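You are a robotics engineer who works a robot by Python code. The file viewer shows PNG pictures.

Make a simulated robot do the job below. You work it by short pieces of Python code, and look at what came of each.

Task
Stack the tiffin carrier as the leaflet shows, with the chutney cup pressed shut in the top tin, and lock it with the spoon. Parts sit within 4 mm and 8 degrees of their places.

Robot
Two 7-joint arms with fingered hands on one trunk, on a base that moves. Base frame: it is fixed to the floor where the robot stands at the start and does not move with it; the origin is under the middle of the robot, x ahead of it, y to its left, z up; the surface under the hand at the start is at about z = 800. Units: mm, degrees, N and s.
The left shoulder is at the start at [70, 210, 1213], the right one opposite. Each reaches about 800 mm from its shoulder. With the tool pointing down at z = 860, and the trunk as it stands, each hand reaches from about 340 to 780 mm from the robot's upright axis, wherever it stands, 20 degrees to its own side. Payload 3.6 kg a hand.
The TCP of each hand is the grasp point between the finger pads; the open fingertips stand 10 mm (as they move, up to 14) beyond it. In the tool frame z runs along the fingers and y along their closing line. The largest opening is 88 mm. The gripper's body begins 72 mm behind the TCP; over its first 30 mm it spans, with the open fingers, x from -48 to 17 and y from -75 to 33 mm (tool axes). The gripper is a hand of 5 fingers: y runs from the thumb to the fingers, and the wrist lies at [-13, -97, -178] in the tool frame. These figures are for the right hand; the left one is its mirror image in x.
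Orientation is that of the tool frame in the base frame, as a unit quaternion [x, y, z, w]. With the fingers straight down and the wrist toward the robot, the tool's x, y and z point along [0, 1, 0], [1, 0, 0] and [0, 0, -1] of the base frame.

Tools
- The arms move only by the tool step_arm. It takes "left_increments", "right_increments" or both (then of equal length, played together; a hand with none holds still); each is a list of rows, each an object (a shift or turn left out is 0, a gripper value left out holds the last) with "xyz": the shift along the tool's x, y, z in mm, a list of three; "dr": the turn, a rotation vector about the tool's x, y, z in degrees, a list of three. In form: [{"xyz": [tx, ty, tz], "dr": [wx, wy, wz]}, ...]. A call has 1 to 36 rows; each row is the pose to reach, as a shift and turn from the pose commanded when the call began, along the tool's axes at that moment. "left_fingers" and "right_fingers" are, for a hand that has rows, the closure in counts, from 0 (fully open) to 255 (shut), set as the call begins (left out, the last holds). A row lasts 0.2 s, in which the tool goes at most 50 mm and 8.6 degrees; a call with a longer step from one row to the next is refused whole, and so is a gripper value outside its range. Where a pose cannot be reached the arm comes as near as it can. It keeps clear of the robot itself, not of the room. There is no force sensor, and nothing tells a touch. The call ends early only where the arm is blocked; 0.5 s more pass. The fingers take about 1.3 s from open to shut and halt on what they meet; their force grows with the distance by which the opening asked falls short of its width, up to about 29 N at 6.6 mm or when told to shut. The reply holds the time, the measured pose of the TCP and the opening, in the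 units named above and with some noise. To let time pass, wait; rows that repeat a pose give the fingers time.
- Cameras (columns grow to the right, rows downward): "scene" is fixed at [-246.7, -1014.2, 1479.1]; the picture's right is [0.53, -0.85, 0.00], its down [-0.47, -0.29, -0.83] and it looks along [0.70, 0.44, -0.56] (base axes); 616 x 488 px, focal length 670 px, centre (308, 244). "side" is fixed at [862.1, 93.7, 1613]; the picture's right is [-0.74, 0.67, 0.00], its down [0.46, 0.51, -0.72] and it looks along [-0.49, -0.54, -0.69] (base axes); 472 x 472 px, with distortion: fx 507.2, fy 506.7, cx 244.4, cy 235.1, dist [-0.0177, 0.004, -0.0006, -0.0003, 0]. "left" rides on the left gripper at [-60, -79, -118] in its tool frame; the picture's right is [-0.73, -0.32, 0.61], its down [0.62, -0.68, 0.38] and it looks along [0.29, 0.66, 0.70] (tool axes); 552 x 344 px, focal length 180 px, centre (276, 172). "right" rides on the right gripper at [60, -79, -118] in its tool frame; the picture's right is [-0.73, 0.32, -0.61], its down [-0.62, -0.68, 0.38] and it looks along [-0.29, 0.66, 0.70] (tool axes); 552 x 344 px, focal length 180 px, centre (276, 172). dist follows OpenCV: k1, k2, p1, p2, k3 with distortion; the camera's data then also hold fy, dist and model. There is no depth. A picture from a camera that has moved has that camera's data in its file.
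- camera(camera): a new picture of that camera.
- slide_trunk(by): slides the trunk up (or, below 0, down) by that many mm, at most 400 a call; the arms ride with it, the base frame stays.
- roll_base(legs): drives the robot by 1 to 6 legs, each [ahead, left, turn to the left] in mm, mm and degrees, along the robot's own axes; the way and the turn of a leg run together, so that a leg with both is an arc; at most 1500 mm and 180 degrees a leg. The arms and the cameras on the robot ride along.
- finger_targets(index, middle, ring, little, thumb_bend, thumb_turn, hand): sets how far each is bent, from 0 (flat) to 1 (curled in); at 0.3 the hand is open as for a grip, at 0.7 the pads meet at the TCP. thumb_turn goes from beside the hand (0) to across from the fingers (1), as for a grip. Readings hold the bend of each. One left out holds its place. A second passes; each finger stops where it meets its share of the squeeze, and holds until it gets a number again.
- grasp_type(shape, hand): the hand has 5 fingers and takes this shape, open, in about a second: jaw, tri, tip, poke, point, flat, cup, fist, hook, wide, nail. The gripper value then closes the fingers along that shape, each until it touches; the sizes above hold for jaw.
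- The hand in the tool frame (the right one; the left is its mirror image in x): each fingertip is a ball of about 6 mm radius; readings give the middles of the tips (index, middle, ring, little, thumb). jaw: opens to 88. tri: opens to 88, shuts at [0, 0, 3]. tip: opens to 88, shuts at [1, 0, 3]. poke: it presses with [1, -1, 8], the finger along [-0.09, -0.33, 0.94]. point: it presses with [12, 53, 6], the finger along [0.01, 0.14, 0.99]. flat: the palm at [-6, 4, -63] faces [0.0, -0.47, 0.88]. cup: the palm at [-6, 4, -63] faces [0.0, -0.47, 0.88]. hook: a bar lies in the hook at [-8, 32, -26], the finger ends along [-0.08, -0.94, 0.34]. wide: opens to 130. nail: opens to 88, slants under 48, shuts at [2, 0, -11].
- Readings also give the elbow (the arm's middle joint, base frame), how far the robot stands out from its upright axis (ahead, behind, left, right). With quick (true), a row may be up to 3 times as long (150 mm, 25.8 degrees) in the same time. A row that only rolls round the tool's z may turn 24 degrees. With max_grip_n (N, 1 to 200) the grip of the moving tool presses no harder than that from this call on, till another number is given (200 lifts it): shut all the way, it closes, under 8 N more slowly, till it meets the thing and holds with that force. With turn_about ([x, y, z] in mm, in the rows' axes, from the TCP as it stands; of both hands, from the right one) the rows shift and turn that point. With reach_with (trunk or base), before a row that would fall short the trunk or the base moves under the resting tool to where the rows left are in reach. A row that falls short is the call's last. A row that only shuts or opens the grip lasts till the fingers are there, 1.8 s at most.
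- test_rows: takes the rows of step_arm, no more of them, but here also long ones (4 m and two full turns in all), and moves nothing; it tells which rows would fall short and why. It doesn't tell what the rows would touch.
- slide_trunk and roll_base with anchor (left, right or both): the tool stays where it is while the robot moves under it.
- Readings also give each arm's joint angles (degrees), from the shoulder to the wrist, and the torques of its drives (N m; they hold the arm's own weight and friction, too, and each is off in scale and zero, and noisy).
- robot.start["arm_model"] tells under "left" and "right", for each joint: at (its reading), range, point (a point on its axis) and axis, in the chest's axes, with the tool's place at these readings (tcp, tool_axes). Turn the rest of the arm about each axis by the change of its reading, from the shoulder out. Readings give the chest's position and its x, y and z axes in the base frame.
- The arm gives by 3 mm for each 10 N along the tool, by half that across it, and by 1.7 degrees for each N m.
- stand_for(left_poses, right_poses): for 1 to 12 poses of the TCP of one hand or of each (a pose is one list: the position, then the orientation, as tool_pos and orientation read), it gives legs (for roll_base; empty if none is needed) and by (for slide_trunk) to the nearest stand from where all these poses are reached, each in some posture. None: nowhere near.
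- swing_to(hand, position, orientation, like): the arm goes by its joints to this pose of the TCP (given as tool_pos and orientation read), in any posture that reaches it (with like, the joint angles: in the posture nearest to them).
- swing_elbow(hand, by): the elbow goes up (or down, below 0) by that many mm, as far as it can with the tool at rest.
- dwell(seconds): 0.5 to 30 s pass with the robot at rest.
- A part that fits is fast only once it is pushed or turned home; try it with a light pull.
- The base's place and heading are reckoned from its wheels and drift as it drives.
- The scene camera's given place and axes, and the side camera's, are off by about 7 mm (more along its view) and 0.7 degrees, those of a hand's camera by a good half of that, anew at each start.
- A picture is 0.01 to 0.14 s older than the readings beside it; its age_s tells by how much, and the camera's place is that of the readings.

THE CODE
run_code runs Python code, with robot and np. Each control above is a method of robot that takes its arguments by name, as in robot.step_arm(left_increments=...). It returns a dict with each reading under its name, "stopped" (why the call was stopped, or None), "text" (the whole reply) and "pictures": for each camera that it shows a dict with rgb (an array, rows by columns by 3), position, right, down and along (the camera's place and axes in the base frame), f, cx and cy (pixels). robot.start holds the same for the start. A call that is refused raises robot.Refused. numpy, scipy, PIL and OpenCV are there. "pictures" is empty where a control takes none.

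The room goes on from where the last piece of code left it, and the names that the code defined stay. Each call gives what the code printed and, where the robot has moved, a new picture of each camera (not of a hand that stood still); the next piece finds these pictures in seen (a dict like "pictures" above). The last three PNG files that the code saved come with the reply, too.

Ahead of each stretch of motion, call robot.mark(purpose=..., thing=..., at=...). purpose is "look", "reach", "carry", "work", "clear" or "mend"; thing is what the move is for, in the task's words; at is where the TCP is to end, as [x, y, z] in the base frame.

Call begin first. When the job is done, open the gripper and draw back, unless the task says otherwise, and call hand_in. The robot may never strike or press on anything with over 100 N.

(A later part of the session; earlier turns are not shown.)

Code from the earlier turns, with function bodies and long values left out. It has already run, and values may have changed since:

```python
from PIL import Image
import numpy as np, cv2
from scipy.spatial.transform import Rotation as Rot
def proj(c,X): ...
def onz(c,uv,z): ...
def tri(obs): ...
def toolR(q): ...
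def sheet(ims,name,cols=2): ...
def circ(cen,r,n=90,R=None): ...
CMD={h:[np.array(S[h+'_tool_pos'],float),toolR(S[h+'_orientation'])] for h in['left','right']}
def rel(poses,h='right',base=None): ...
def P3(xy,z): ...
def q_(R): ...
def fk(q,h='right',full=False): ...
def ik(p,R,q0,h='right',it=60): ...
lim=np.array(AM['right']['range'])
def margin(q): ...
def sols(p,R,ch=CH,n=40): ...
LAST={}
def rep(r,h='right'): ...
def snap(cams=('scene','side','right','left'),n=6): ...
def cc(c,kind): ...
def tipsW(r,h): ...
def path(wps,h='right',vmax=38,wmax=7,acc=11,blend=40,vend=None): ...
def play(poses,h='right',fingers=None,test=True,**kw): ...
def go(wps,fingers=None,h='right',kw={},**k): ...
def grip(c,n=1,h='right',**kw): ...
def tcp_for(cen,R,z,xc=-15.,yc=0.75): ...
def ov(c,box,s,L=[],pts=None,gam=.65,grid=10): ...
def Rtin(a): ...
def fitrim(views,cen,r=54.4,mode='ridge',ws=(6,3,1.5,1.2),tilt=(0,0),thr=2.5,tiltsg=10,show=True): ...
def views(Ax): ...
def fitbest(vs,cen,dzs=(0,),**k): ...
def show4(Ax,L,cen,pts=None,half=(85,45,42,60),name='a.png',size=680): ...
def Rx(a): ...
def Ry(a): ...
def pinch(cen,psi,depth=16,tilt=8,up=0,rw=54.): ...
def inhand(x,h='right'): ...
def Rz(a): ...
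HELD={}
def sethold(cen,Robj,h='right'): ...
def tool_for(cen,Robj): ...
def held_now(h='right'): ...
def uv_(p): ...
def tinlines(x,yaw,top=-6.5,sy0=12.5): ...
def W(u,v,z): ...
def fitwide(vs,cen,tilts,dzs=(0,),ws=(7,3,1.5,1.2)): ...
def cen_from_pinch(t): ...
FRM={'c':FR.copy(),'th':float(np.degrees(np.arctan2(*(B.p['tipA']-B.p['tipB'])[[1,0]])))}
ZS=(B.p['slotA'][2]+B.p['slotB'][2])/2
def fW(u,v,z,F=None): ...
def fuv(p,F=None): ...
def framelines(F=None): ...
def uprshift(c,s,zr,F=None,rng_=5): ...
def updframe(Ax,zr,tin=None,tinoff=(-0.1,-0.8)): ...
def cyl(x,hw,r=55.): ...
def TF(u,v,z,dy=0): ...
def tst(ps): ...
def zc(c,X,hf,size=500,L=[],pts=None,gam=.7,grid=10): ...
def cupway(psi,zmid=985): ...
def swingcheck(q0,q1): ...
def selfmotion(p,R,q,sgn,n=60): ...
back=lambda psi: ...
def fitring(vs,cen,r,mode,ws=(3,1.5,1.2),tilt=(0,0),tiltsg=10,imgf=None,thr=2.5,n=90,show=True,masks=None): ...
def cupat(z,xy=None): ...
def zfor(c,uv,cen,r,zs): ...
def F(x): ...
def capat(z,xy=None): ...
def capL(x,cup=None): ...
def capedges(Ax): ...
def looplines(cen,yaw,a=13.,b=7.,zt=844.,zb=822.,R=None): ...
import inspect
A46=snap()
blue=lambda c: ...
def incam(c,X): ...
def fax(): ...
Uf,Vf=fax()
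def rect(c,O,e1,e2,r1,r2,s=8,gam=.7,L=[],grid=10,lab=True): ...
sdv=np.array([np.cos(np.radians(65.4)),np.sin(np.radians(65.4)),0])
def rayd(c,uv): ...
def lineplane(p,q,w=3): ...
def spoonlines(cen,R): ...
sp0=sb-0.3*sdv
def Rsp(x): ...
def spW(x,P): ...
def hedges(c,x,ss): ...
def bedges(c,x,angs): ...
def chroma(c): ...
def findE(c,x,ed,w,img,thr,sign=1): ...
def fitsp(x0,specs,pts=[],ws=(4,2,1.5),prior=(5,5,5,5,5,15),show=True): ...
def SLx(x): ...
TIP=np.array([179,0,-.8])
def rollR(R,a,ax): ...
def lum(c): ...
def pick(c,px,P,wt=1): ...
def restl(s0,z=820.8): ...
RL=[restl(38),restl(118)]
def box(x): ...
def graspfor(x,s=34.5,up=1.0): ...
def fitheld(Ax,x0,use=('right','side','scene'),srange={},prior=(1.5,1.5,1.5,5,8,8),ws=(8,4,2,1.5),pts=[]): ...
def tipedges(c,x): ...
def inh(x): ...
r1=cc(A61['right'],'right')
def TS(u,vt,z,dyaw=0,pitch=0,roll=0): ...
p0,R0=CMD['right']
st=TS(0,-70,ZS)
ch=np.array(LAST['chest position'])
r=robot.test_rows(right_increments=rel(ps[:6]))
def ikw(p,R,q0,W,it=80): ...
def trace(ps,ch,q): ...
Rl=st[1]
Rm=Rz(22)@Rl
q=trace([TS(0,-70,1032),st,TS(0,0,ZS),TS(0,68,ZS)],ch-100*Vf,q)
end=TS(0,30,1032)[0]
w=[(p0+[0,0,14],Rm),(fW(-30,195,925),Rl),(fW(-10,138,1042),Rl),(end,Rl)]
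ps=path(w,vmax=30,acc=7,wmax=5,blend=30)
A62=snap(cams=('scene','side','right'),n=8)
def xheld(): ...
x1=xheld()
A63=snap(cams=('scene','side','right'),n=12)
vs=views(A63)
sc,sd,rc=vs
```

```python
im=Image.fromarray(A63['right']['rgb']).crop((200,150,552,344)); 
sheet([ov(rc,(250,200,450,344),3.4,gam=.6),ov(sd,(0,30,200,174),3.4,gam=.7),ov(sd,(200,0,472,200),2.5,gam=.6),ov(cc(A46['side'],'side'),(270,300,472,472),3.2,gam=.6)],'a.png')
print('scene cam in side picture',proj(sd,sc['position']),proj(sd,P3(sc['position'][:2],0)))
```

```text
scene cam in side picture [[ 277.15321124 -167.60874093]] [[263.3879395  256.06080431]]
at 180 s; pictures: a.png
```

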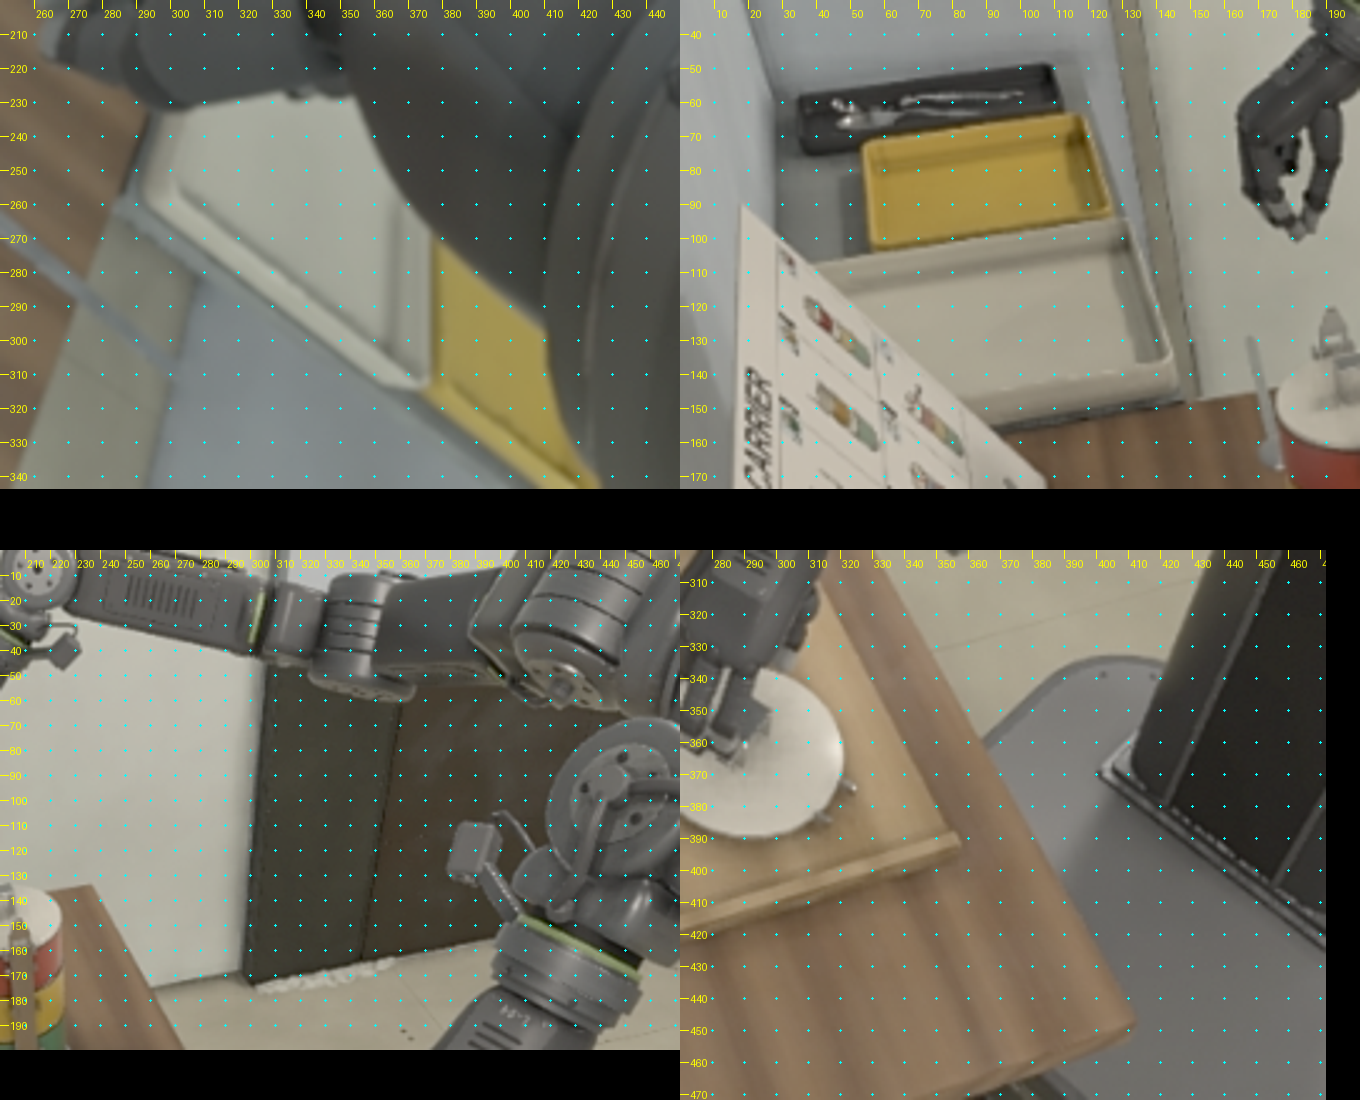

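```python
for a,b in [((291,260),(145,136)),((377,316),(131,94)),((283,261),(148,147))]:
    X,r=tri([(rc,a),(sd,b)]); print(X.round(0),fuv(X).round(0),r)
for px in [(262,175),(298,174),(390,157)]: print(fuv(onz(sd,px,0)).round(0))
for px in [(300,310),(305,285)]: print('wall foot',fuv(onz(rc,px,0)).round(0))
print('base now',fuv([0,-90.7,0]))
b0=fW(22,-189,800.2); x1=np.r_[b0,241,0,180]
xt,E=fitsp(x1,[(rc,lambda c,x:hedges(c,x,np.arange(26,150,4)),chroma(rc),3,1,.7,1),(rc,lambda c,x:bedges(c,x,np.arange(30,330,15)),chroma(rc),3,1,.7,1),(sd,lambda c,x:hedges(c,x,np.arange(116,166,4)),lum(sd),3,-1,.5,1),(sd,lambda c,x:hedges(c,x,np.arange(50,96,4)),lum(sd),3,1,.5,1)],pts=[pick(sd,(167.6,129),TIP)],ws=(4,2,1.5),prior=(5,5,2,5,1,1))
print(fuv(xt),fuv(spW(xt,[TIP])[0]),spW(xt,[TIP]))
e1,e2=onz(rc,(283,260),800),onz(rc,(255,340),800); print('edge in spoon frame',((np.array([e1,e2])-xt[:3])@Rsp(xt)).round(1))
e1,e2=onz(sd,(152,148),800),onz(sd,(236,134),800); print('edge in spoon frame',((np.array([e1,e2])-xt[:3])@Rsp(xt)).round(1))
sheet([ov(rc,(215,230,325,340),680/110,SLx(xt),gam=.7),ov(sd,(150,120,210,180),680/60,SLx(xt),gam=.8)],'a.png')
```

```text
[ 243. -995.  826.] [  69. -299.] [array([ 4.3, -2.3]), array([3. , 2.3])]
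[  137. -1249.   825.] [  61. -574.] [array([-0.7,  0. ]), array([-0.3, -0.5])]
[ 243. -994.  793.] [  68. -298.] [array([ 2.6, -1.5]), array([2. , 1.4])]
[ -598. -1036.]
[-778. -976.]
[-1316.  -934.]
wall foot [  166. -1017.]
wall foot [  319. -1017.]
base now [-483.65  456.83]
spoon [ 236.15 -878.88  795.01  241.34    0.45  180.18] n 132 rms 0.47
[  20.69 -193.27] [  -2.79 -370.72] [[  150.28655325 -1035.94271577   794.39587406]]
edge in spoon frame [[ 87.9 -52.4  -5.5]
 [ 99.1  86.5  -6. ]]
edge in spoon frame [[ 86.8 -55.5  -5.5]
 [101.3 191.1  -6.4]]
at 180 s; pictures: a.png
```

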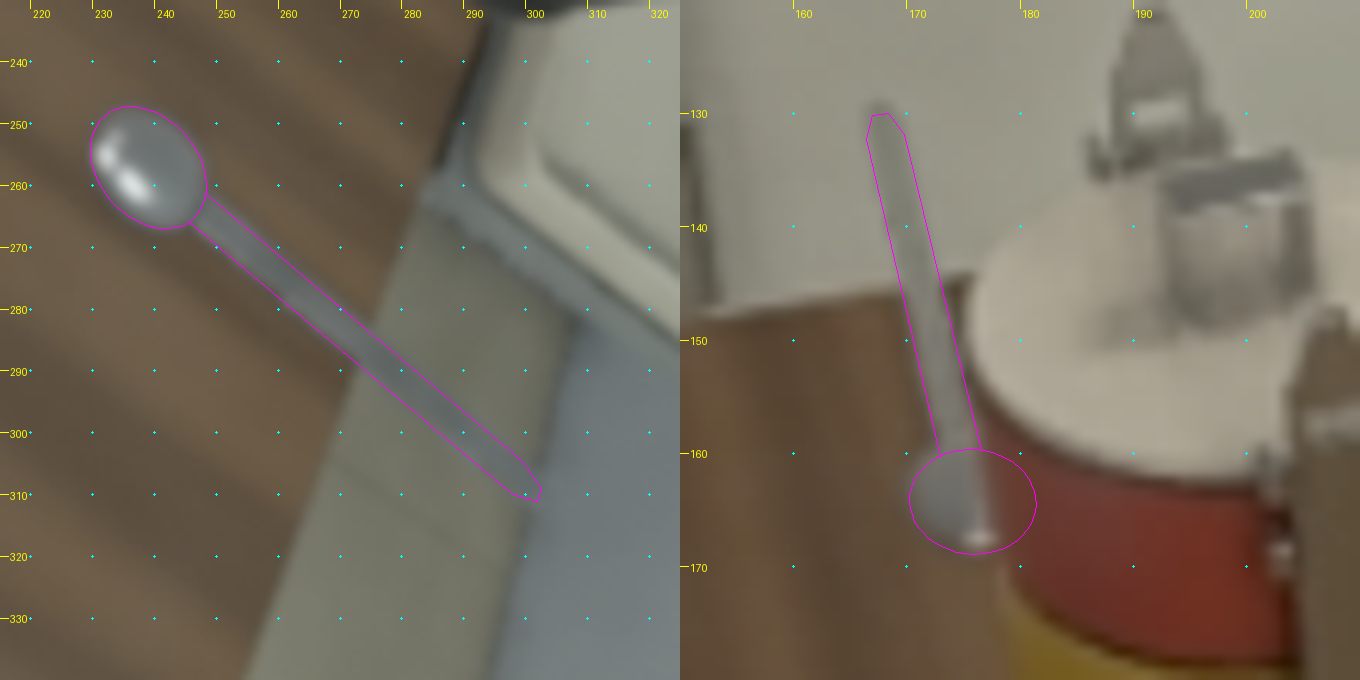

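```python
def Rh(head,roll):
    """horizontal hand, fingers along heading; roll 0: fingers on top (x to the left), 90: x up, 180: thumb on top"""
    z=np.array([np.cos(np.radians(head)),np.sin(np.radians(head)),0]); R=np.c_[np.cross([0,0,1],z),[0,0,1],z]
    return Rot.from_rotvec(np.radians(roll)*z).as_matrix()@R
HU=FRM['th']-90
print(Rh(HU,0).round(2),np.linalg.det(Rh(HU,0)),Rh(HU,90).round(2))
xt[2]=798; pc=spW(xt,[[156,0,-1.3]])[0]; Rc=Rh(xt[3]-270+2,180); pc=pc-3*Rc[:,2]; print(pc,Rc.round(2))
def seq(foot,hd):
    S=[(pc-70*Rc[:,2],Rc),(pc,Rc),(pc+[0,0,60],Rc),(P3(foot,985),Rh(hd,90)),(P3(foot,855),Rh(hd,90)),(P3(foot,900),Rh(hd,90)),(fW(-40,-225,ZS),Rh(HU,0)),(fW(-3,-217,ZS),Rh(HU,0)),(fW(-3,-76,ZS),Rh(HU,0)),(fW(-40,-135,ZS),Rh(HU,0))]
    return S
def dense(S,n=6):
    o=[S[0]]
    for (a,A_),(b,B_) in zip(S[:-1],S[1:]):
        rv=Rot.from_matrix(B_@A_.T).as_rotvec(); m=max(2,int(max(np.linalg.norm(b-a)/40,np.degrees(np.linalg.norm(rv))/12)))
        for s in np.linspace(0,1,m+1)[1:]: o.append((a+(b-a)*s,Rot.from_rotvec(rv*s).as_matrix()@A_))
    return o
def run(S,base,head,chz,q):
    Rb_=Rz(head); ch=np.r_[base[:2],chz]; Q=[];em=0
    for p,R in S:
        q,e=ik(Rb_.T@(p-ch),Rb_.T@R,q,it=25); Q.append(q); em=max(em,e)
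        if e>2: return None
    return np.array(Q)
import time; t0=time.time()
S=dense(seq(fW(-110,-235,0)[:2],HU)); print(len(S))
res=[]
for u in (-520,-620):
 for v in (200,50,-100):
  for chz in (1294,1150):
    base=fW(u,v,0); ch=np.r_[base[:2],chz]
    so=sols(S[0][0],S[0][1],ch,n=8); best=None
    for q in so[:4]:
        Q=run(S,base,0,chz,q)
        if Q is not None:
            m=min(margin(q) for q in Q); j=np.abs(np.diff(Q,axis=0)).max()
            if best is None or m>best[0]: best=(m,j,Q)
    print(u,v,chz,base[:2].round(0),len(so),None if best is None else (round(best[0]),round(best[1]),best[2][0].round(0),best[2][-4].round(0)))
print(time.time()-t0)
```

```text
[[ 0.36  0.    0.93]
 [ 0.93  0.   -0.36]
 [ 0.    1.    0.  ]] 1.0000000000000002 [[ 0.   -0.36  0.93]
 [ 0.   -0.93 -0.36]
 [ 1.    0.    0.  ]]
[  158.63401482 -1014.41832486   798.06784561] [[-0.45 -0.    0.89]
 [-0.89 -0.   -0.45]
 [ 0.   -1.    0.  ]]
31
-520 200 1294 [-126. -317.] 4 (6, 22, array([-24.,  20.,  53.,  62.,  92., -35., 103.]), array([  3., -10.,  70.,  82., -45.,  69.,  49.]))
-520 200 1150 [-126. -317.] 5 None
-520 50 1294 [-181. -457.] 7 None
-520 50 1150 [-181. -457.] 5 None
-520 -100 1294 [-235. -597.] 4 None
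-520 -100 1150 [-235. -597.] 4 None
-620 200 1294 [-220. -281.] 5 None
-620 200 1150 [-220. -281.] 5 None
-620 50 1294 [-274. -421.] 5 None
-620 50 1150 [-274. -421.] 6 (0, 28, array([  1.,  -4.,  63., 109.,  30., -63., 139.]), array([  -8.,   12.,   13.,  107., -144.,  -28.,  153.]))
-620 -100 1294 [-328. -561.] 4 (0, 41, array([-18.,  13.,   9.,  90., 162.,  26.,  41.]), array([ 10.,  15., -29.,  68.,  54.,  69., -42.]))
-620 -100 1150 [-328. -561.] 4 None
11.165578842163086
at 180 s; pictures: none, as the robot has not moved
```

```python
midq=lim.mean(1); halfq=(lim[:,1]-lim[:,0])/2
def ikn(p,R,q0,it=12,gain=1.0):
    q=np.array(q0,float)
    for k in range(it+8):
        pos,Rt,J,Pp=fk(q,'right',True); e=np.r_[p-pos,200*Rot.from_matrix(R@Rt.T).as_rotvec()]
        Jm=np.vstack([np.cross(J,pos-Pp).T,200*J.T]); dq=np.degrees(Jm.T@np.linalg.solve(Jm@Jm.T+25*np.eye(6),e))
        if k<it:
            n=np.linalg.svd(Jm)[2][6]; lo=np.maximum(q-lim[:,0],1); hi=np.maximum(lim[:,1]-q,1); g=(1/lo**2-1/hi**2)*600*gain
            dq+=n*np.clip(n@g,-1.2,1.2)
        elif np.linalg.norm(e)<.1: break
        dq*=min(1,12/max(1e-9,np.abs(dq).max())); q=np.clip(q+dq,lim[:,0],lim[:,1])
    return q,np.linalg.norm(e)
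def runn(S,base,head,chz,q):
    Rb_=Rz(head); ch=np.r_[base[:2],chz]; Q=[]
    for i,(p,R) in enumerate(S):
        q,e=ikn(Rb_.T@(p-ch),Rb_.T@R,q,it=40 if i==0 else 5); Q.append(q)
        if e>2: return None
    return np.array(Q)
t0=time.time(); res=[]
seeds=[np.array([-24.,20,53,62,92,-35,103]),np.array([0.,20,10,90,120,0,60]),np.array([0.,20,30,100,30,-50,130])]
for head in (0,-25):
 for u in (-520,-600):
  for v in (250,150,50,-50):
   for chz in (1294,1180):
    base=fW(u,v,0); best=None
    for q in seeds[:2]:
        Q=runn(S,base,head,chz,q)
        if Q is not None:
            m=min(margin(q) for q in Q); j=np.abs(np.diff(Q,axis=0)).max()
            if best is None or m>best[0]: best=(m,j,Q)
    if best is not None: print(head,u,v,chz,round(best[0]),round(best[1]),best[2][0].round(0),best[2][-4].round(0)); res.append((head,u,v,chz)+best)
print(time.time()-t0)
```

```text
0 -520 250 1294 8 23 [-19.  28.  57.  45.  98. -41.  91.] [-13.   6.  49.  76. -14.  62.  34.]
0 -520 250 1180 15 16 [-36.  26.  60.  78.  85. -42. 126.] [-11.  -0.  59. 102. -33.  45.  57.]
0 -520 150 1294 1 21 [-40.  30.  25.  74. 129.  -9.  95.] [-24.  13.  19.  87.  21.  58.  -1.]
0 -520 50 1294 0 17 [-43.  32.  11.  90. 135.  12.  93.] [-21.   7.   8.  91.  22.  57. -14.]
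0 -520 -50 1294 0 15 [-39.  27.   1.  99. 138.  27.  83.] [-15.   0.  -1.  89.  21.  57. -26.]
0 -600 250 1180 17 19 [-26.  36.  51.  68.  81. -38. 130.] [  4.   4.  60.  90. -45.  47.  59.]
0 -600 150 1294 3 24 [-17.  23.  41.  64.  79. -26. 120.] [  2.  -2.  48.  74. -27.  58.  29.]
0 -600 150 1180 3 15 [-21.  18.  54.  91.  53. -45. 146.] [  5.  -9.  53. 101. -50.  43.  53.]
-25 -520 250 1180 16 14 [ -8.  34.  26.  78.  66. -42. 139.] [  4.  -3.  31.  94. -46.  44.  56.]
-25 -600 250 1180 14 16 [ 10.  34.  17.  63.  62. -41. 137.] [ 19.  -3.  33.  77. -52.  48.  52.]
11.423534154891968
at 180 s; pictures: none, as the robot has not moved
```

```python
p0,R0=CMD['right']; qn=np.array(LAST['right_joint angles']); chn=np.array(LAST['chest position'])
ppre=pc-38*Rc[:,2]+8*Rc[:,0]
def turnpath(pa,Ra,pb_,Rb_,sgn,n=14):
    rv=Rot.from_matrix(Rb_@Ra.T).as_rotvec(); ang=np.linalg.norm(rv); ax=rv/ang
    if ax@Ra[:,2]*sgn<0: ax=-ax; ang=2*np.pi-ang
    return [(pa+(pb_-pa)*s,Rot.from_rotvec(ax*ang*s).as_matrix()@Ra) for s in np.linspace(0,1,n+1)[1:]],ax,ang
for u,v,chz in [(-560,250,1180),(-560,250,1100),(-560,290,1120),(-560,210,1120),(-600,230,1100),(-530,270,1120)]:
    base=fW(u,v,0); d=np.r_[base[:2],chz]-chn; out=[]
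    for sgn in (1,-1):
        T1,ax,ang=turnpath(p0+d,R0,ppre+[0,0,70],Rc,sgn)
        S2=T1+dense([(ppre+[0,0,70],Rc),(ppre,Rc)]+seq(fW(-110,-235,0)[:2],HU)[1:])
        q=qn.copy(); Q=[]; ok=True
        for p,R in S2:
            q,e=ikn(p-np.r_[base[:2],chz],R,q,it=4); Q.append(q)
            if e>2: ok=False;break
        if ok:
            Q=np.array(Q); print(u,v,chz,sgn,'margin',round(min(margin(q) for q in Q)),'step',np.abs(np.diff(Q,axis=0)).max().round(0),'min|q6|',np.abs(Q[:,5]).min().round(0))
            if (u,v,chz)==(-560,250,1100): print(Q.round(0)[::2])
```

```text
-560 250 1180 1 margin 14 step 18.0 min|q6| 1.0
-560 250 1100 1 margin 10 step 17.0 min|q6| 2.0
[[-45.  54.  69.  74.  85. -68. -19.]
 [-44.  55.  69.  68.  92. -67.  -0.]
 [-44.  53.  69.  65.  95. -65.  20.]
 [-43.  50.  69.  67.  97. -61.  44.]
 [-43.  46.  69.  72.  95. -57.  71.]
 [-43.  43.  68.  79.  90. -53. 102.]
 [-42.  41.  67.  85.  81. -50. 136.]
 [-39.  40.  68.  88.  74. -52. 153.]
 [-33.  37.  61.  80.  75. -47. 143.]
 [-27.  41.  56.  75.  72. -46. 145.]
 [-30.  43.  62.  82.  69. -53. 153.]
 [-35.  34.  64. 104.  44. -51. 155.]
 [-34.  24.  64. 120.  22. -50. 146.]
 [-36.  16.  64. 130.   5. -42. 135.]
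 [-34.   6.  60. 129.  -6. -28. 128.]
 [-27.  -1.  58. 117. -13. -12. 125.]
 [-31.   2.  59. 124.  -9. -20. 125.]
 [-22.   1.  62. 117. -25.  -2. 114.]
 [-13.   4.  67. 109. -36.  18. 101.]
 [ -9.  10.  70. 101. -41.  36.  86.]
 [ -6.  16.  69.  96. -43.  43.  77.]
 [ -5.  11.  63. 103. -45.  37.  74.]
 [ -5.   0.  53. 116. -50.  29.  70.]
 [-11.   4.  61. 114. -43.  34.  73.]]
-560 290 1120 1 margin 13 step 17.0 min|q6| 4.0
-560 210 1120 1 margin 6 step 18.0 min|q6| 1.0
-600 230 1100 1 margin 11 step 18.0 min|q6| 6.0
-530 270 1120 1 margin 13 step 17.0 min|q6| 4.0
at 180 s; pictures: none, as the robot has not moved
```

```python
base=fW(-575,265,0); d=base[:2]-np.array([0,-90.7]); print(base,d)
robot.mark(purpose='mend',thing='spoon',at=[float(v) for v in p0+np.r_[d,-135]])
r=robot.roll_base(legs=[[float(d[0]),float(d[1]),0.]]); rep(r); print(r['robot x, y, heading'],r['chest position'],r['stopped'])
r=robot.slide_trunk(by=-135); rep(r); print(r['robot x, y, heading'],r['chest position'],r['stopped'])
print(r['right_tool_pos'],r['left_tool_pos'],r['right_elbow'])
A64=snap(n=8)
sheet([Image.fromarray(A64[k]['rgb']) for k in A64],'a.png')
```

```text
[-154.34654803 -236.71847908    0.        ] [-154.34654803 -146.01847908]
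t 182.6 stop None pos [94.1, -944.1, 1036.8] yaw -20.17 z [ 0.04   0.065 -0.997] gap 0.1 q [-44.8, 52.8, 69.7, 78.1, 81.6, -68.7, -27.5]
[-152.7, -232.0, 0.1] [-147.4, -233.2, 1295.9] None
t 184.6 stop None pos [95.2, -944.3, 902.6] yaw -20.17 z [ 0.042  0.066 -0.997] gap 0.1 q [-44.8, 52.9, 69.8, 78.1, 81.6, -68.8, -27.4]
[-152.7, -232.0, 0.1] [-149.6, -234.2, 1160.5] None
[95.2, -944.3, 902.6] [311.7, -266.2, 1025.3] [-184.3, -704.4, 1039.2]
at 185 s; pictures: scene, right, left, side, a.png
```

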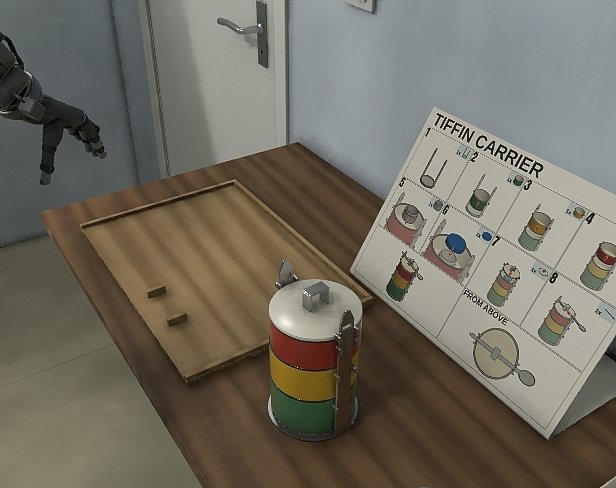

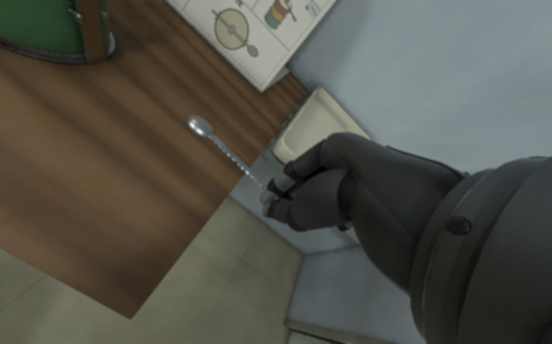

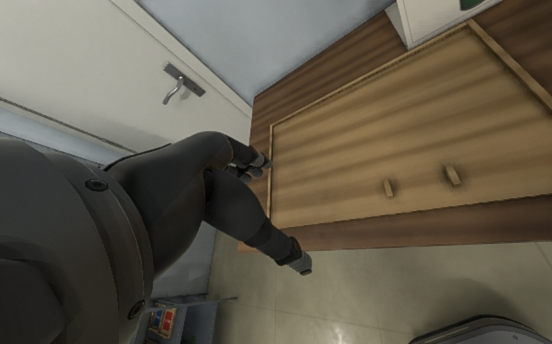

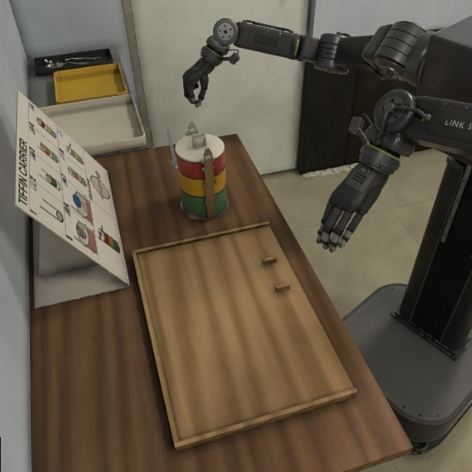

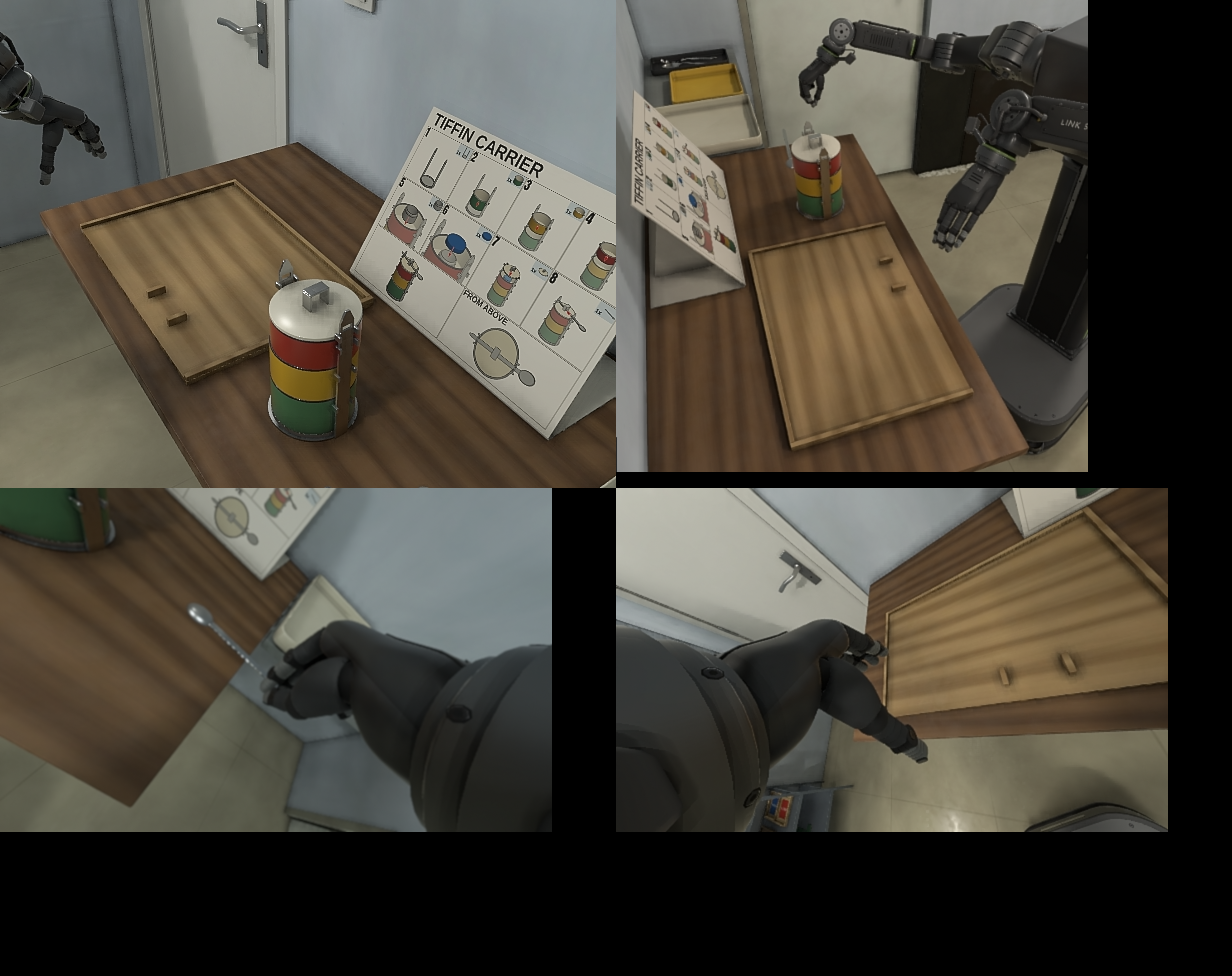

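```python
CMD['right']=[np.array([94.4,-944.2,902.0]),R0.copy()]
print((toolR(LAST['right_orientation'])-R0).round(3))
vs=views(A64); sc,sd,rc,lc=vs; T=tipsW(LAST,'right')
# table corner from the old side and hand pictures
co,r_=tri([(sd,(236.5,133.8)),(rc,(131,319))]); print(co.round(1),fuv(co).round(1),r_)
xt2,E=fitsp(xt,[(rc,lambda c,x:hedges(c,x,np.arange(26,90,4)),chroma(rc),3,1,.7,1),(rc,lambda c,x:bedges(c,x,np.arange(30,330,15)),chroma(rc),3,1,.7,1),(sd,lambda c,x:hedges(c,x,np.arange(116,166,4)),lum(sd),3,-1,.5,1),(sd,lambda c,x:hedges(c,x,np.arange(50,96,4)),lum(sd),3,1,.5,1)],pts=[pick(sd,(167.6,129),TIP)],ws=(5,2,1.5),prior=(5,5,5,5,1,1))
sheet([zc(rc,spW(xt,[[70,0,0]])[0],55,680,SLx(xt),gam=.7),zc(lc,sp0+78*sdv,50,680,RL,gam=.8),zc(sd,T[0],25,680,[],T,gam=.8),ov(rc,(0,0,140,140),680/140,framelines()+[circ(fW(0,0,806),60,90,np.eye(3))],gam=.7)],'a.png')
p0,R0=CMD['right']
T1,ax,ang=turnpath(p0,R0,ppre+[0,0,70],Rc,1,n=4); print(ax,np.degrees(ang))
print(robot.test_rows(right_increments=rel(T1+[(ppre,Rc)]+seq(fW(-110,-235,0)[:2],HU)[1:]))['text'])
```

```text
[[-0.002  0.001  0.001]
 [ 0.     0.002  0.005]
 [ 0.005 -0.001  0.   ]]
[  13.5 -877.9  797.4] [-187.3 -272.5] [array([ 0.7, -0. ]), array([ 2.9, -2.7])]
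spoon [ 238.01 -875.83  796.64  241.52    0.3   186.27] n 101 rms 0.69
[ 0.66400265 -0.26056873 -0.70085977] 181.57920789898796
right hand would fall short: row 4, 5, 6, 7, 8 (row 4: joint 1, 7 at its end (1 is at the shoulder); short by 4.0 mm and 24.0 degrees; another posture of the arm reaches the last pose; with reach_with the robot looks for a place from which the rows are in reach)
right fingertips at the last pose, as now bent (base frame): [[206.0, -797.0, 982.0], [201.0, -810.0, 980.0], [142.0, -803.0, 973.0], [135.0, -811.0, 972.0], [203.0, -803.0, 975.0]]
at 185 s; pictures: scene, side, a.png
```

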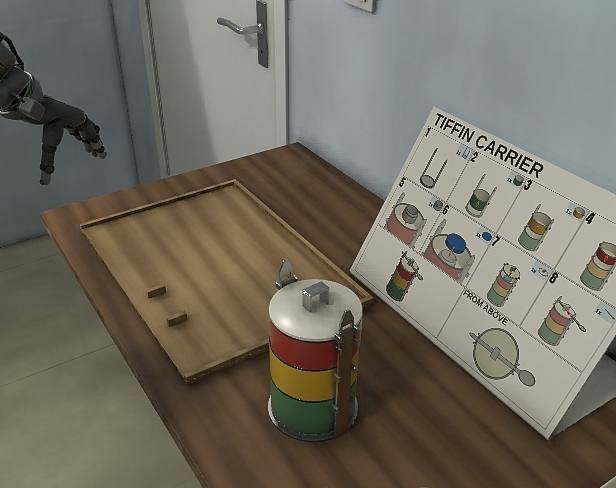

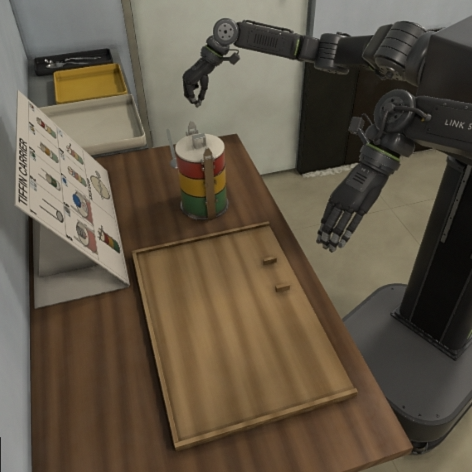

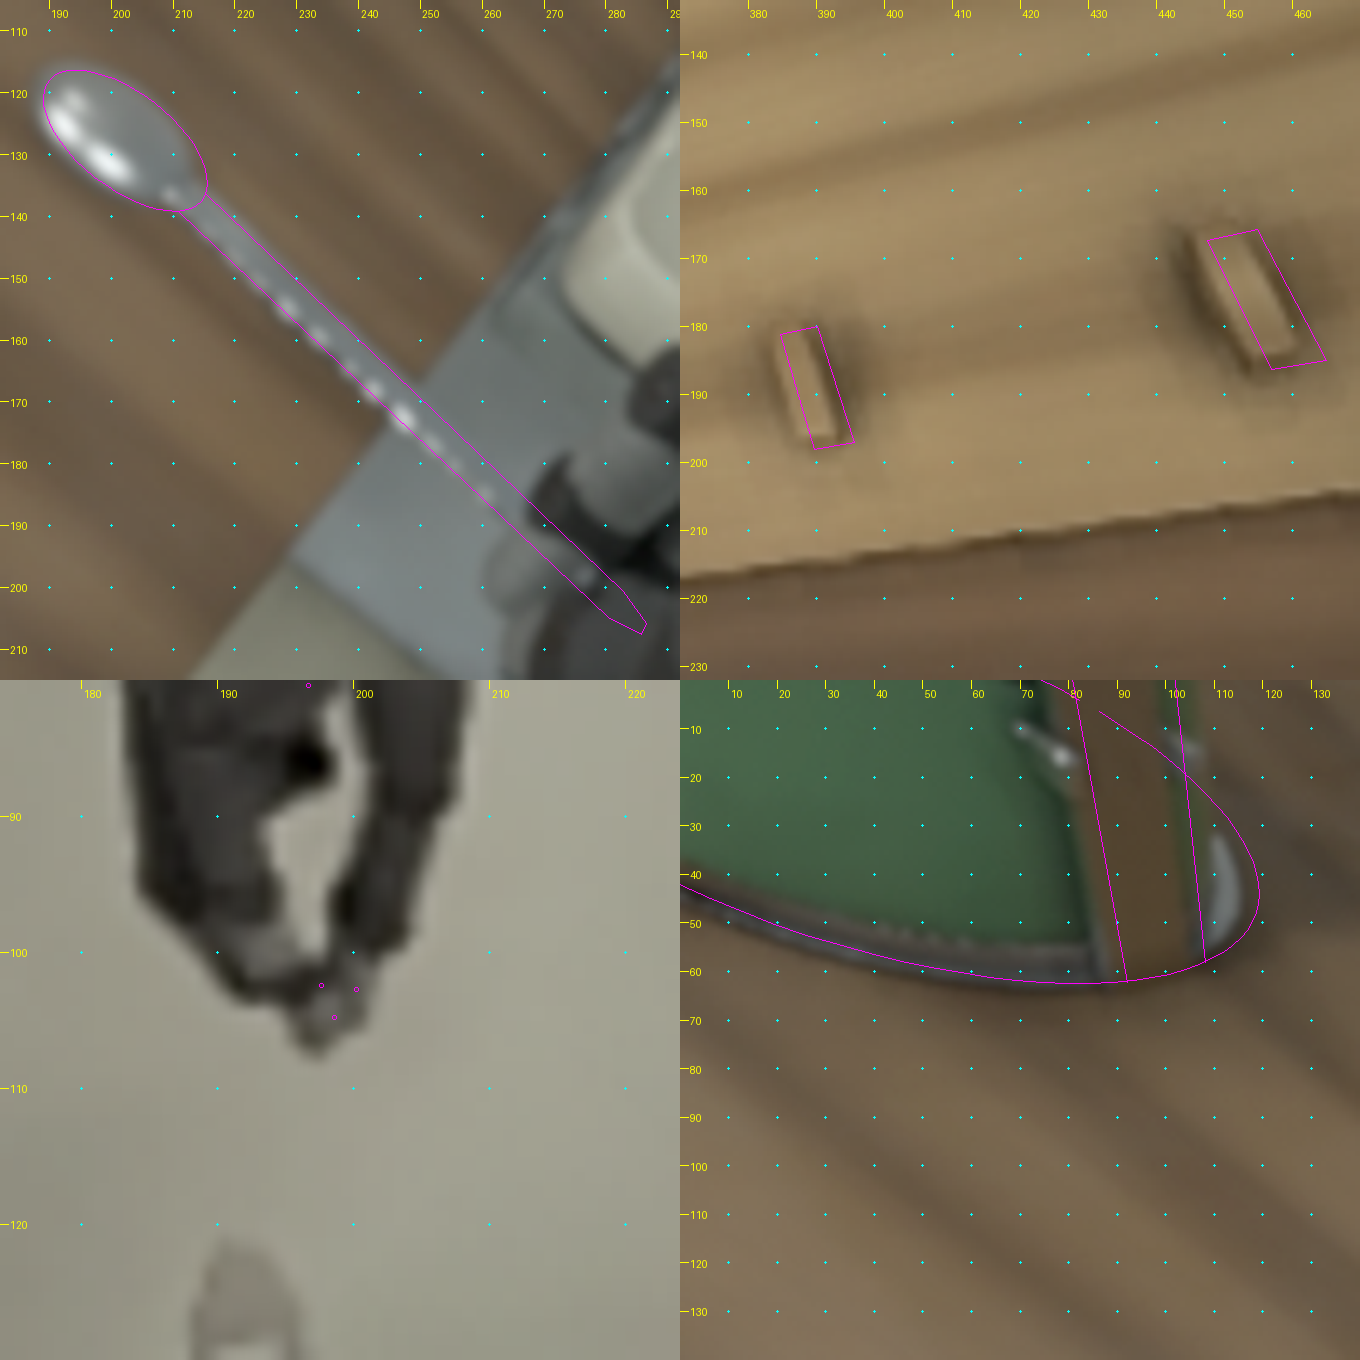

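```python
xt=xt2.copy(); xt[2]=797.6; xt[4]=0; xt[5]=180
pc=spW(xt,[[156,0,-1.3]])[0]; Rc=Rh(xt[3]-270+2,180); pc=pc-2.7*Rc[:,2]; ppre=pc-38*Rc[:,2]+8*Rc[:,0]; print(pc,ppre)
def tt(ps): return robot.test_rows(right_increments=rel(ps))['text'].split('\n')[0][:200]
up=ppre+[0,0,70]; rest=[(ppre,Rc)]+seq(fW(-110,-235,0)[:2],HU)[1:]
hd=xt[3]-270+2
def tiltR(R,a): # fingers dip by a degrees
    ax=np.cross([0,0,1],R[:,2]); ax/=np.linalg.norm(ax); return Rot.from_rotvec(np.radians(a)*ax).as_matrix()@R
V_={'flat then roll':[(p0+[0,0,30],tiltR(Rh(hd,0),30)),(p0+[0,0,20],Rh(hd,60)),(up,Rh(hd,120)),(up,Rc)],
    'via handshake':[(p0,tiltR(Rh(hd,45),45)),(p0,Rh(hd,90)),(up,Rh(hd,135)),(up,Rc)],
    'via handshake low':[(p0,tiltR(Rh(hd,45),45)),(up,Rh(hd,90)),(ppre+[0,-25,30],Rh(hd,135)),(ppre,Rc)],
    'other way':[(p0+[0,0,30],tiltR(Rh(hd,-30),45)),(p0+[0,0,20],Rh(hd,-90)),(up,Rh(hd,-135)),(up,Rc)]}
for k,v in V_.items(): print(k,'|',tt(v+rest))
ch=np.array(LAST['chest position'])
for q in sols(pc,Rc,ch,n=30)[::3]: print(q.round(0),round(margin(q)),(fk(q,'right',True)[3][3]+ch).round(0))
```

```text
[  161.19311587 -1011.74035266   798.9       ] [  123.61311194 -1001.95550191   798.9       ]
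flat then roll | right hand would fall short: row 4, 5, 6, 7, 8 (row 4: joint 7 at its end (1 is at the shoulder); short by 2.0 mm and 37.0 degrees; another posture of the arm reaches the last pose; with reach_with th
via handshake | right hand would fall short: row 4, 5, 6, 7, 8 (row 4: joint 7 at its end (1 is at the shoulder); short by 0.0 mm and 35.0 degrees; another posture of the arm reaches the last pose; with reach_with th
via handshake low | right hand would fall short: row 4, 5, 6, 7, 8 (row 4: joint 7 at its end (1 is at the shoulder); short by 5.0 mm and 46.0 degrees; another posture of the arm reaches the last pose; with reach_with th
other way | right hand would fall short: row 2, 3, 4, 5, 6, 7, 8 (row 2: joint 6, 7 at its end (1 is at the shoulder); short by 2.0 mm and 7.0 degrees; another posture of the arm reaches the last pose; with reach
[-18.  44.  49.  56. -98.  40. -52.] 41 [-129. -670.  959.]
[ -16.   42.   52.   56. -102.   43.  -53.] 38 [-122. -665.  951.]
[ -15.   86.  -53.   56.   74.   28. -137.] 35 [ -76. -747. 1116.]
[  25.   87.  -97.   56.   79.   30. -138.] 34 [ -66. -747. 1120.]
[ -45.   81.  -11.   56.   56.   22. -130.] 21 [ -99. -745. 1103.]
[ 167.   94.  126.   56. -106.  -28.   43.] 3 [ -75. -747. 1116.]
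[ 149.   95.  147.   56. -111.  -26.   45.] 0 [ -83. -747. 1113.]
[ 149.   95.  147.   56. -111.  -26.   45.] 0 [ -83. -747. 1113.]
at 185 s; pictures: scene, side
```

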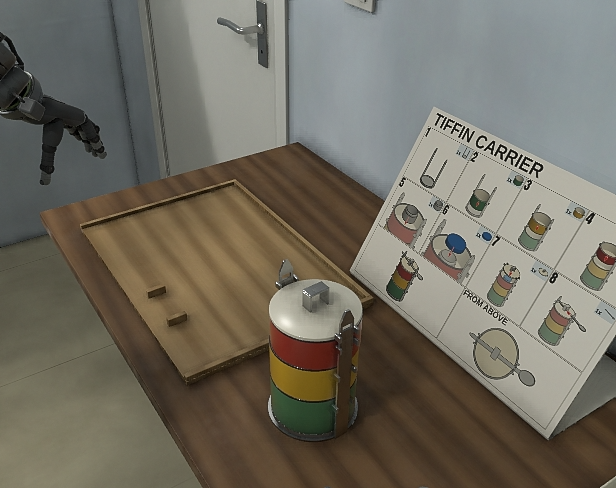

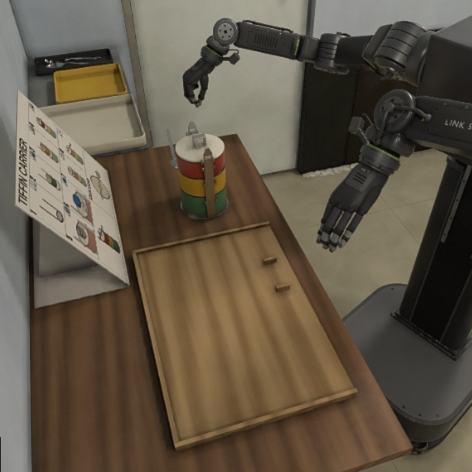

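```python
qn=np.array(LAST['right_joint angles'])
HP=np.array([[x,y,z] for x in(-48,20) for y,z in[(-30,5),(35,5),(50,-30),(38,-105),(-45,-50),(-75,-100)]]+[[60+a,-79+b,-118+c] for a in(-18,18) for b in(-18,18) for c in(-18,18)],float)
tc=np.array([13.5,-877.9]); tU=np.array([np.sin(np.radians(65.45)),-np.cos(np.radians(65.45))]); tV=np.array([-tU[1],tU[0]])
def tabdist(X):
    u=(X[:,:2]-tc)@tU; v=(X[:,:2]-tc)@tV; return np.linalg.norm(np.c_[np.maximum(-u,0),np.maximum(-v,0),np.maximum(X[:,2]-798,0)],axis=1).min()
for h in (0,25,50):
    tgt=ppre+[0,0,h]+10*Rc[:,0]
    q1,e=ikn(tgt-ch,Rc,[-25,42,58,60,80,-42,135],it=30); print(h,q1.round(0),round(e,1))
    for s in np.linspace(0,1,11):
        p,R=fk(qn+(q1-qn)*s); p=p+ch; X=p+HP@R.T
        if h==25: print('  ',fuv(p).round(0),p[2].round(0),'table',tabdist(X).round(0),'spoon',np.linalg.norm(np.cross(X-xt[:3],Rsp(xt)[:,0]),axis=1).min().round(0))
```

```text
0 [-23.  40.  56.  59.  83. -44. 124.] 0.0
25 [-26.  41.  58.  64.  81. -45. 130.] 0.0
   [ -91. -305.] 907.0 table 105.0 spoon 116.0
   [ -86. -303.] 900.0 table 102.0 spoon 105.0
   [ -79. -302.] 894.0 table 86.0 spoon 96.0
   [ -70. -303.] 889.0 table 70.0 spoon 89.0
   [ -62. -307.] 884.0 table 60.0 spoon 83.0
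   [ -54. -313.] 878.0 table 56.0 spoon 76.0
   [ -48. -321.] 872.0 table 50.0 spoon 69.0
   [ -43. -331.] 863.0 table 41.0 spoon 55.0
   [ -40. -341.] 853.0 table 34.0 spoon 41.0
   [ -40. -350.] 840.0 table 30.0 spoon 32.0
   [ -41. -359.] 824.0 table 26.0 spoon 35.0
50 [-29.  41.  60.  69.  79. -47. 135.] 0.0
at 185 s; pictures: none, as the robot has not moved
```

```python
tgt=ppre+[0,0,35]+8*Rc[:,0]
q1,e=ikn(tgt-ch,Rc,[-25,42,58,60,80,-42,135],it=30)
robot.mark(purpose='mend',thing='spoon',at=[float(v) for v in ppre])
r=robot.swing_to(hand='right',position=[float(v) for v in tgt],orientation=[float(v) for v in q_(Rc)],like=[float(v) for v in q1]); rep(r); print(r['text'][:200] if r['stopped'] else '')
CMD['right']=[tgt.copy(),Rc.copy()]
print((toolR(LAST['right_orientation'])-Rc).round(3),np.array(LAST['right_tool_pos'])-tgt)
print(tt([(ppre,Rc)]+seq(fW(-110,-235,0)[:2],HU)[1:]))
if not r['stopped'] and np.abs(np.array(LAST['right_tool_pos'])-tgt).max()<5:
    go([(ppre+10*Rc[:,2]-5*Rc[:,0],Rc,16)],fingers=175)
A65=snap(n=10); vs=views(A65); sc,sd,rc,lc=vs; T=tipsW(LAST,'right')
print(((T-xt[:3])@Rsp(xt)).round(1))
sheet([zc(rc,spW(xt,[[120,0,0]])[0],110,680,SLx(xt),T,gam=.7),zc(sd,spW(xt,[[130,0,0]])[0],40,680,SLx(xt),T,gam=.8)],'a.png')
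```

```text
t 187.4 stop None pos [118.8, -1008.7, 833.5] yaw 0.0 z [ 0.896 -0.444  0.   ] gap 0.1 q [-28.4, 40.0, 59.4, 68.0, 80.2, -46.1, 132.7]

[[ 0.002 -0.     0.001]
 [-0.001 -0.     0.002]
 [ 0.    -0.    -0.   ]] [-1.24566175  0.41603954 -0.4       ]
right hand would fall short: row 7, 8, 9, 10 (row 7: joint 5, 7 at its end (1 is at the shoulder); short by 34.0 mm and 85.0 degrees; another posture of the arm reaches the last pose; with reach_with 
t 188.8 stop None pos [134.8, -1001.9, 799.0] yaw 148.36 z [ 0.896 -0.445 -0.003] gap 25.7 q [-23.2, 38.9, 55.3, 63.3, 79.9, -43.2, 128.4]
  rows 4 cmd [  134.8 -1001.9   798.9] err [0.  0.  0.1] bend [0.58, 0.58, 0.95, 0.97, 0.58, 1.0] tips [[7.4, 19.6, 2.1], [-7.0, 18.9, 2.9], [-20.3, -6.3, -46.9], [-30.2, -6.7, -51.8], [0.1, -20.1, 3.3]] tq [-0.82, 11.58, 3.8, 4.54, 0.25, 0.43, -0.03]
[[167.3  28.3  18.2]
 [152.9  28.   17.5]
 [141.4  78.2  -7.9]
 [131.7  83.4  -8.3]
 [160.   27.2 -21.5]]
at 189 s; pictures: scene, right, side, a.png
```

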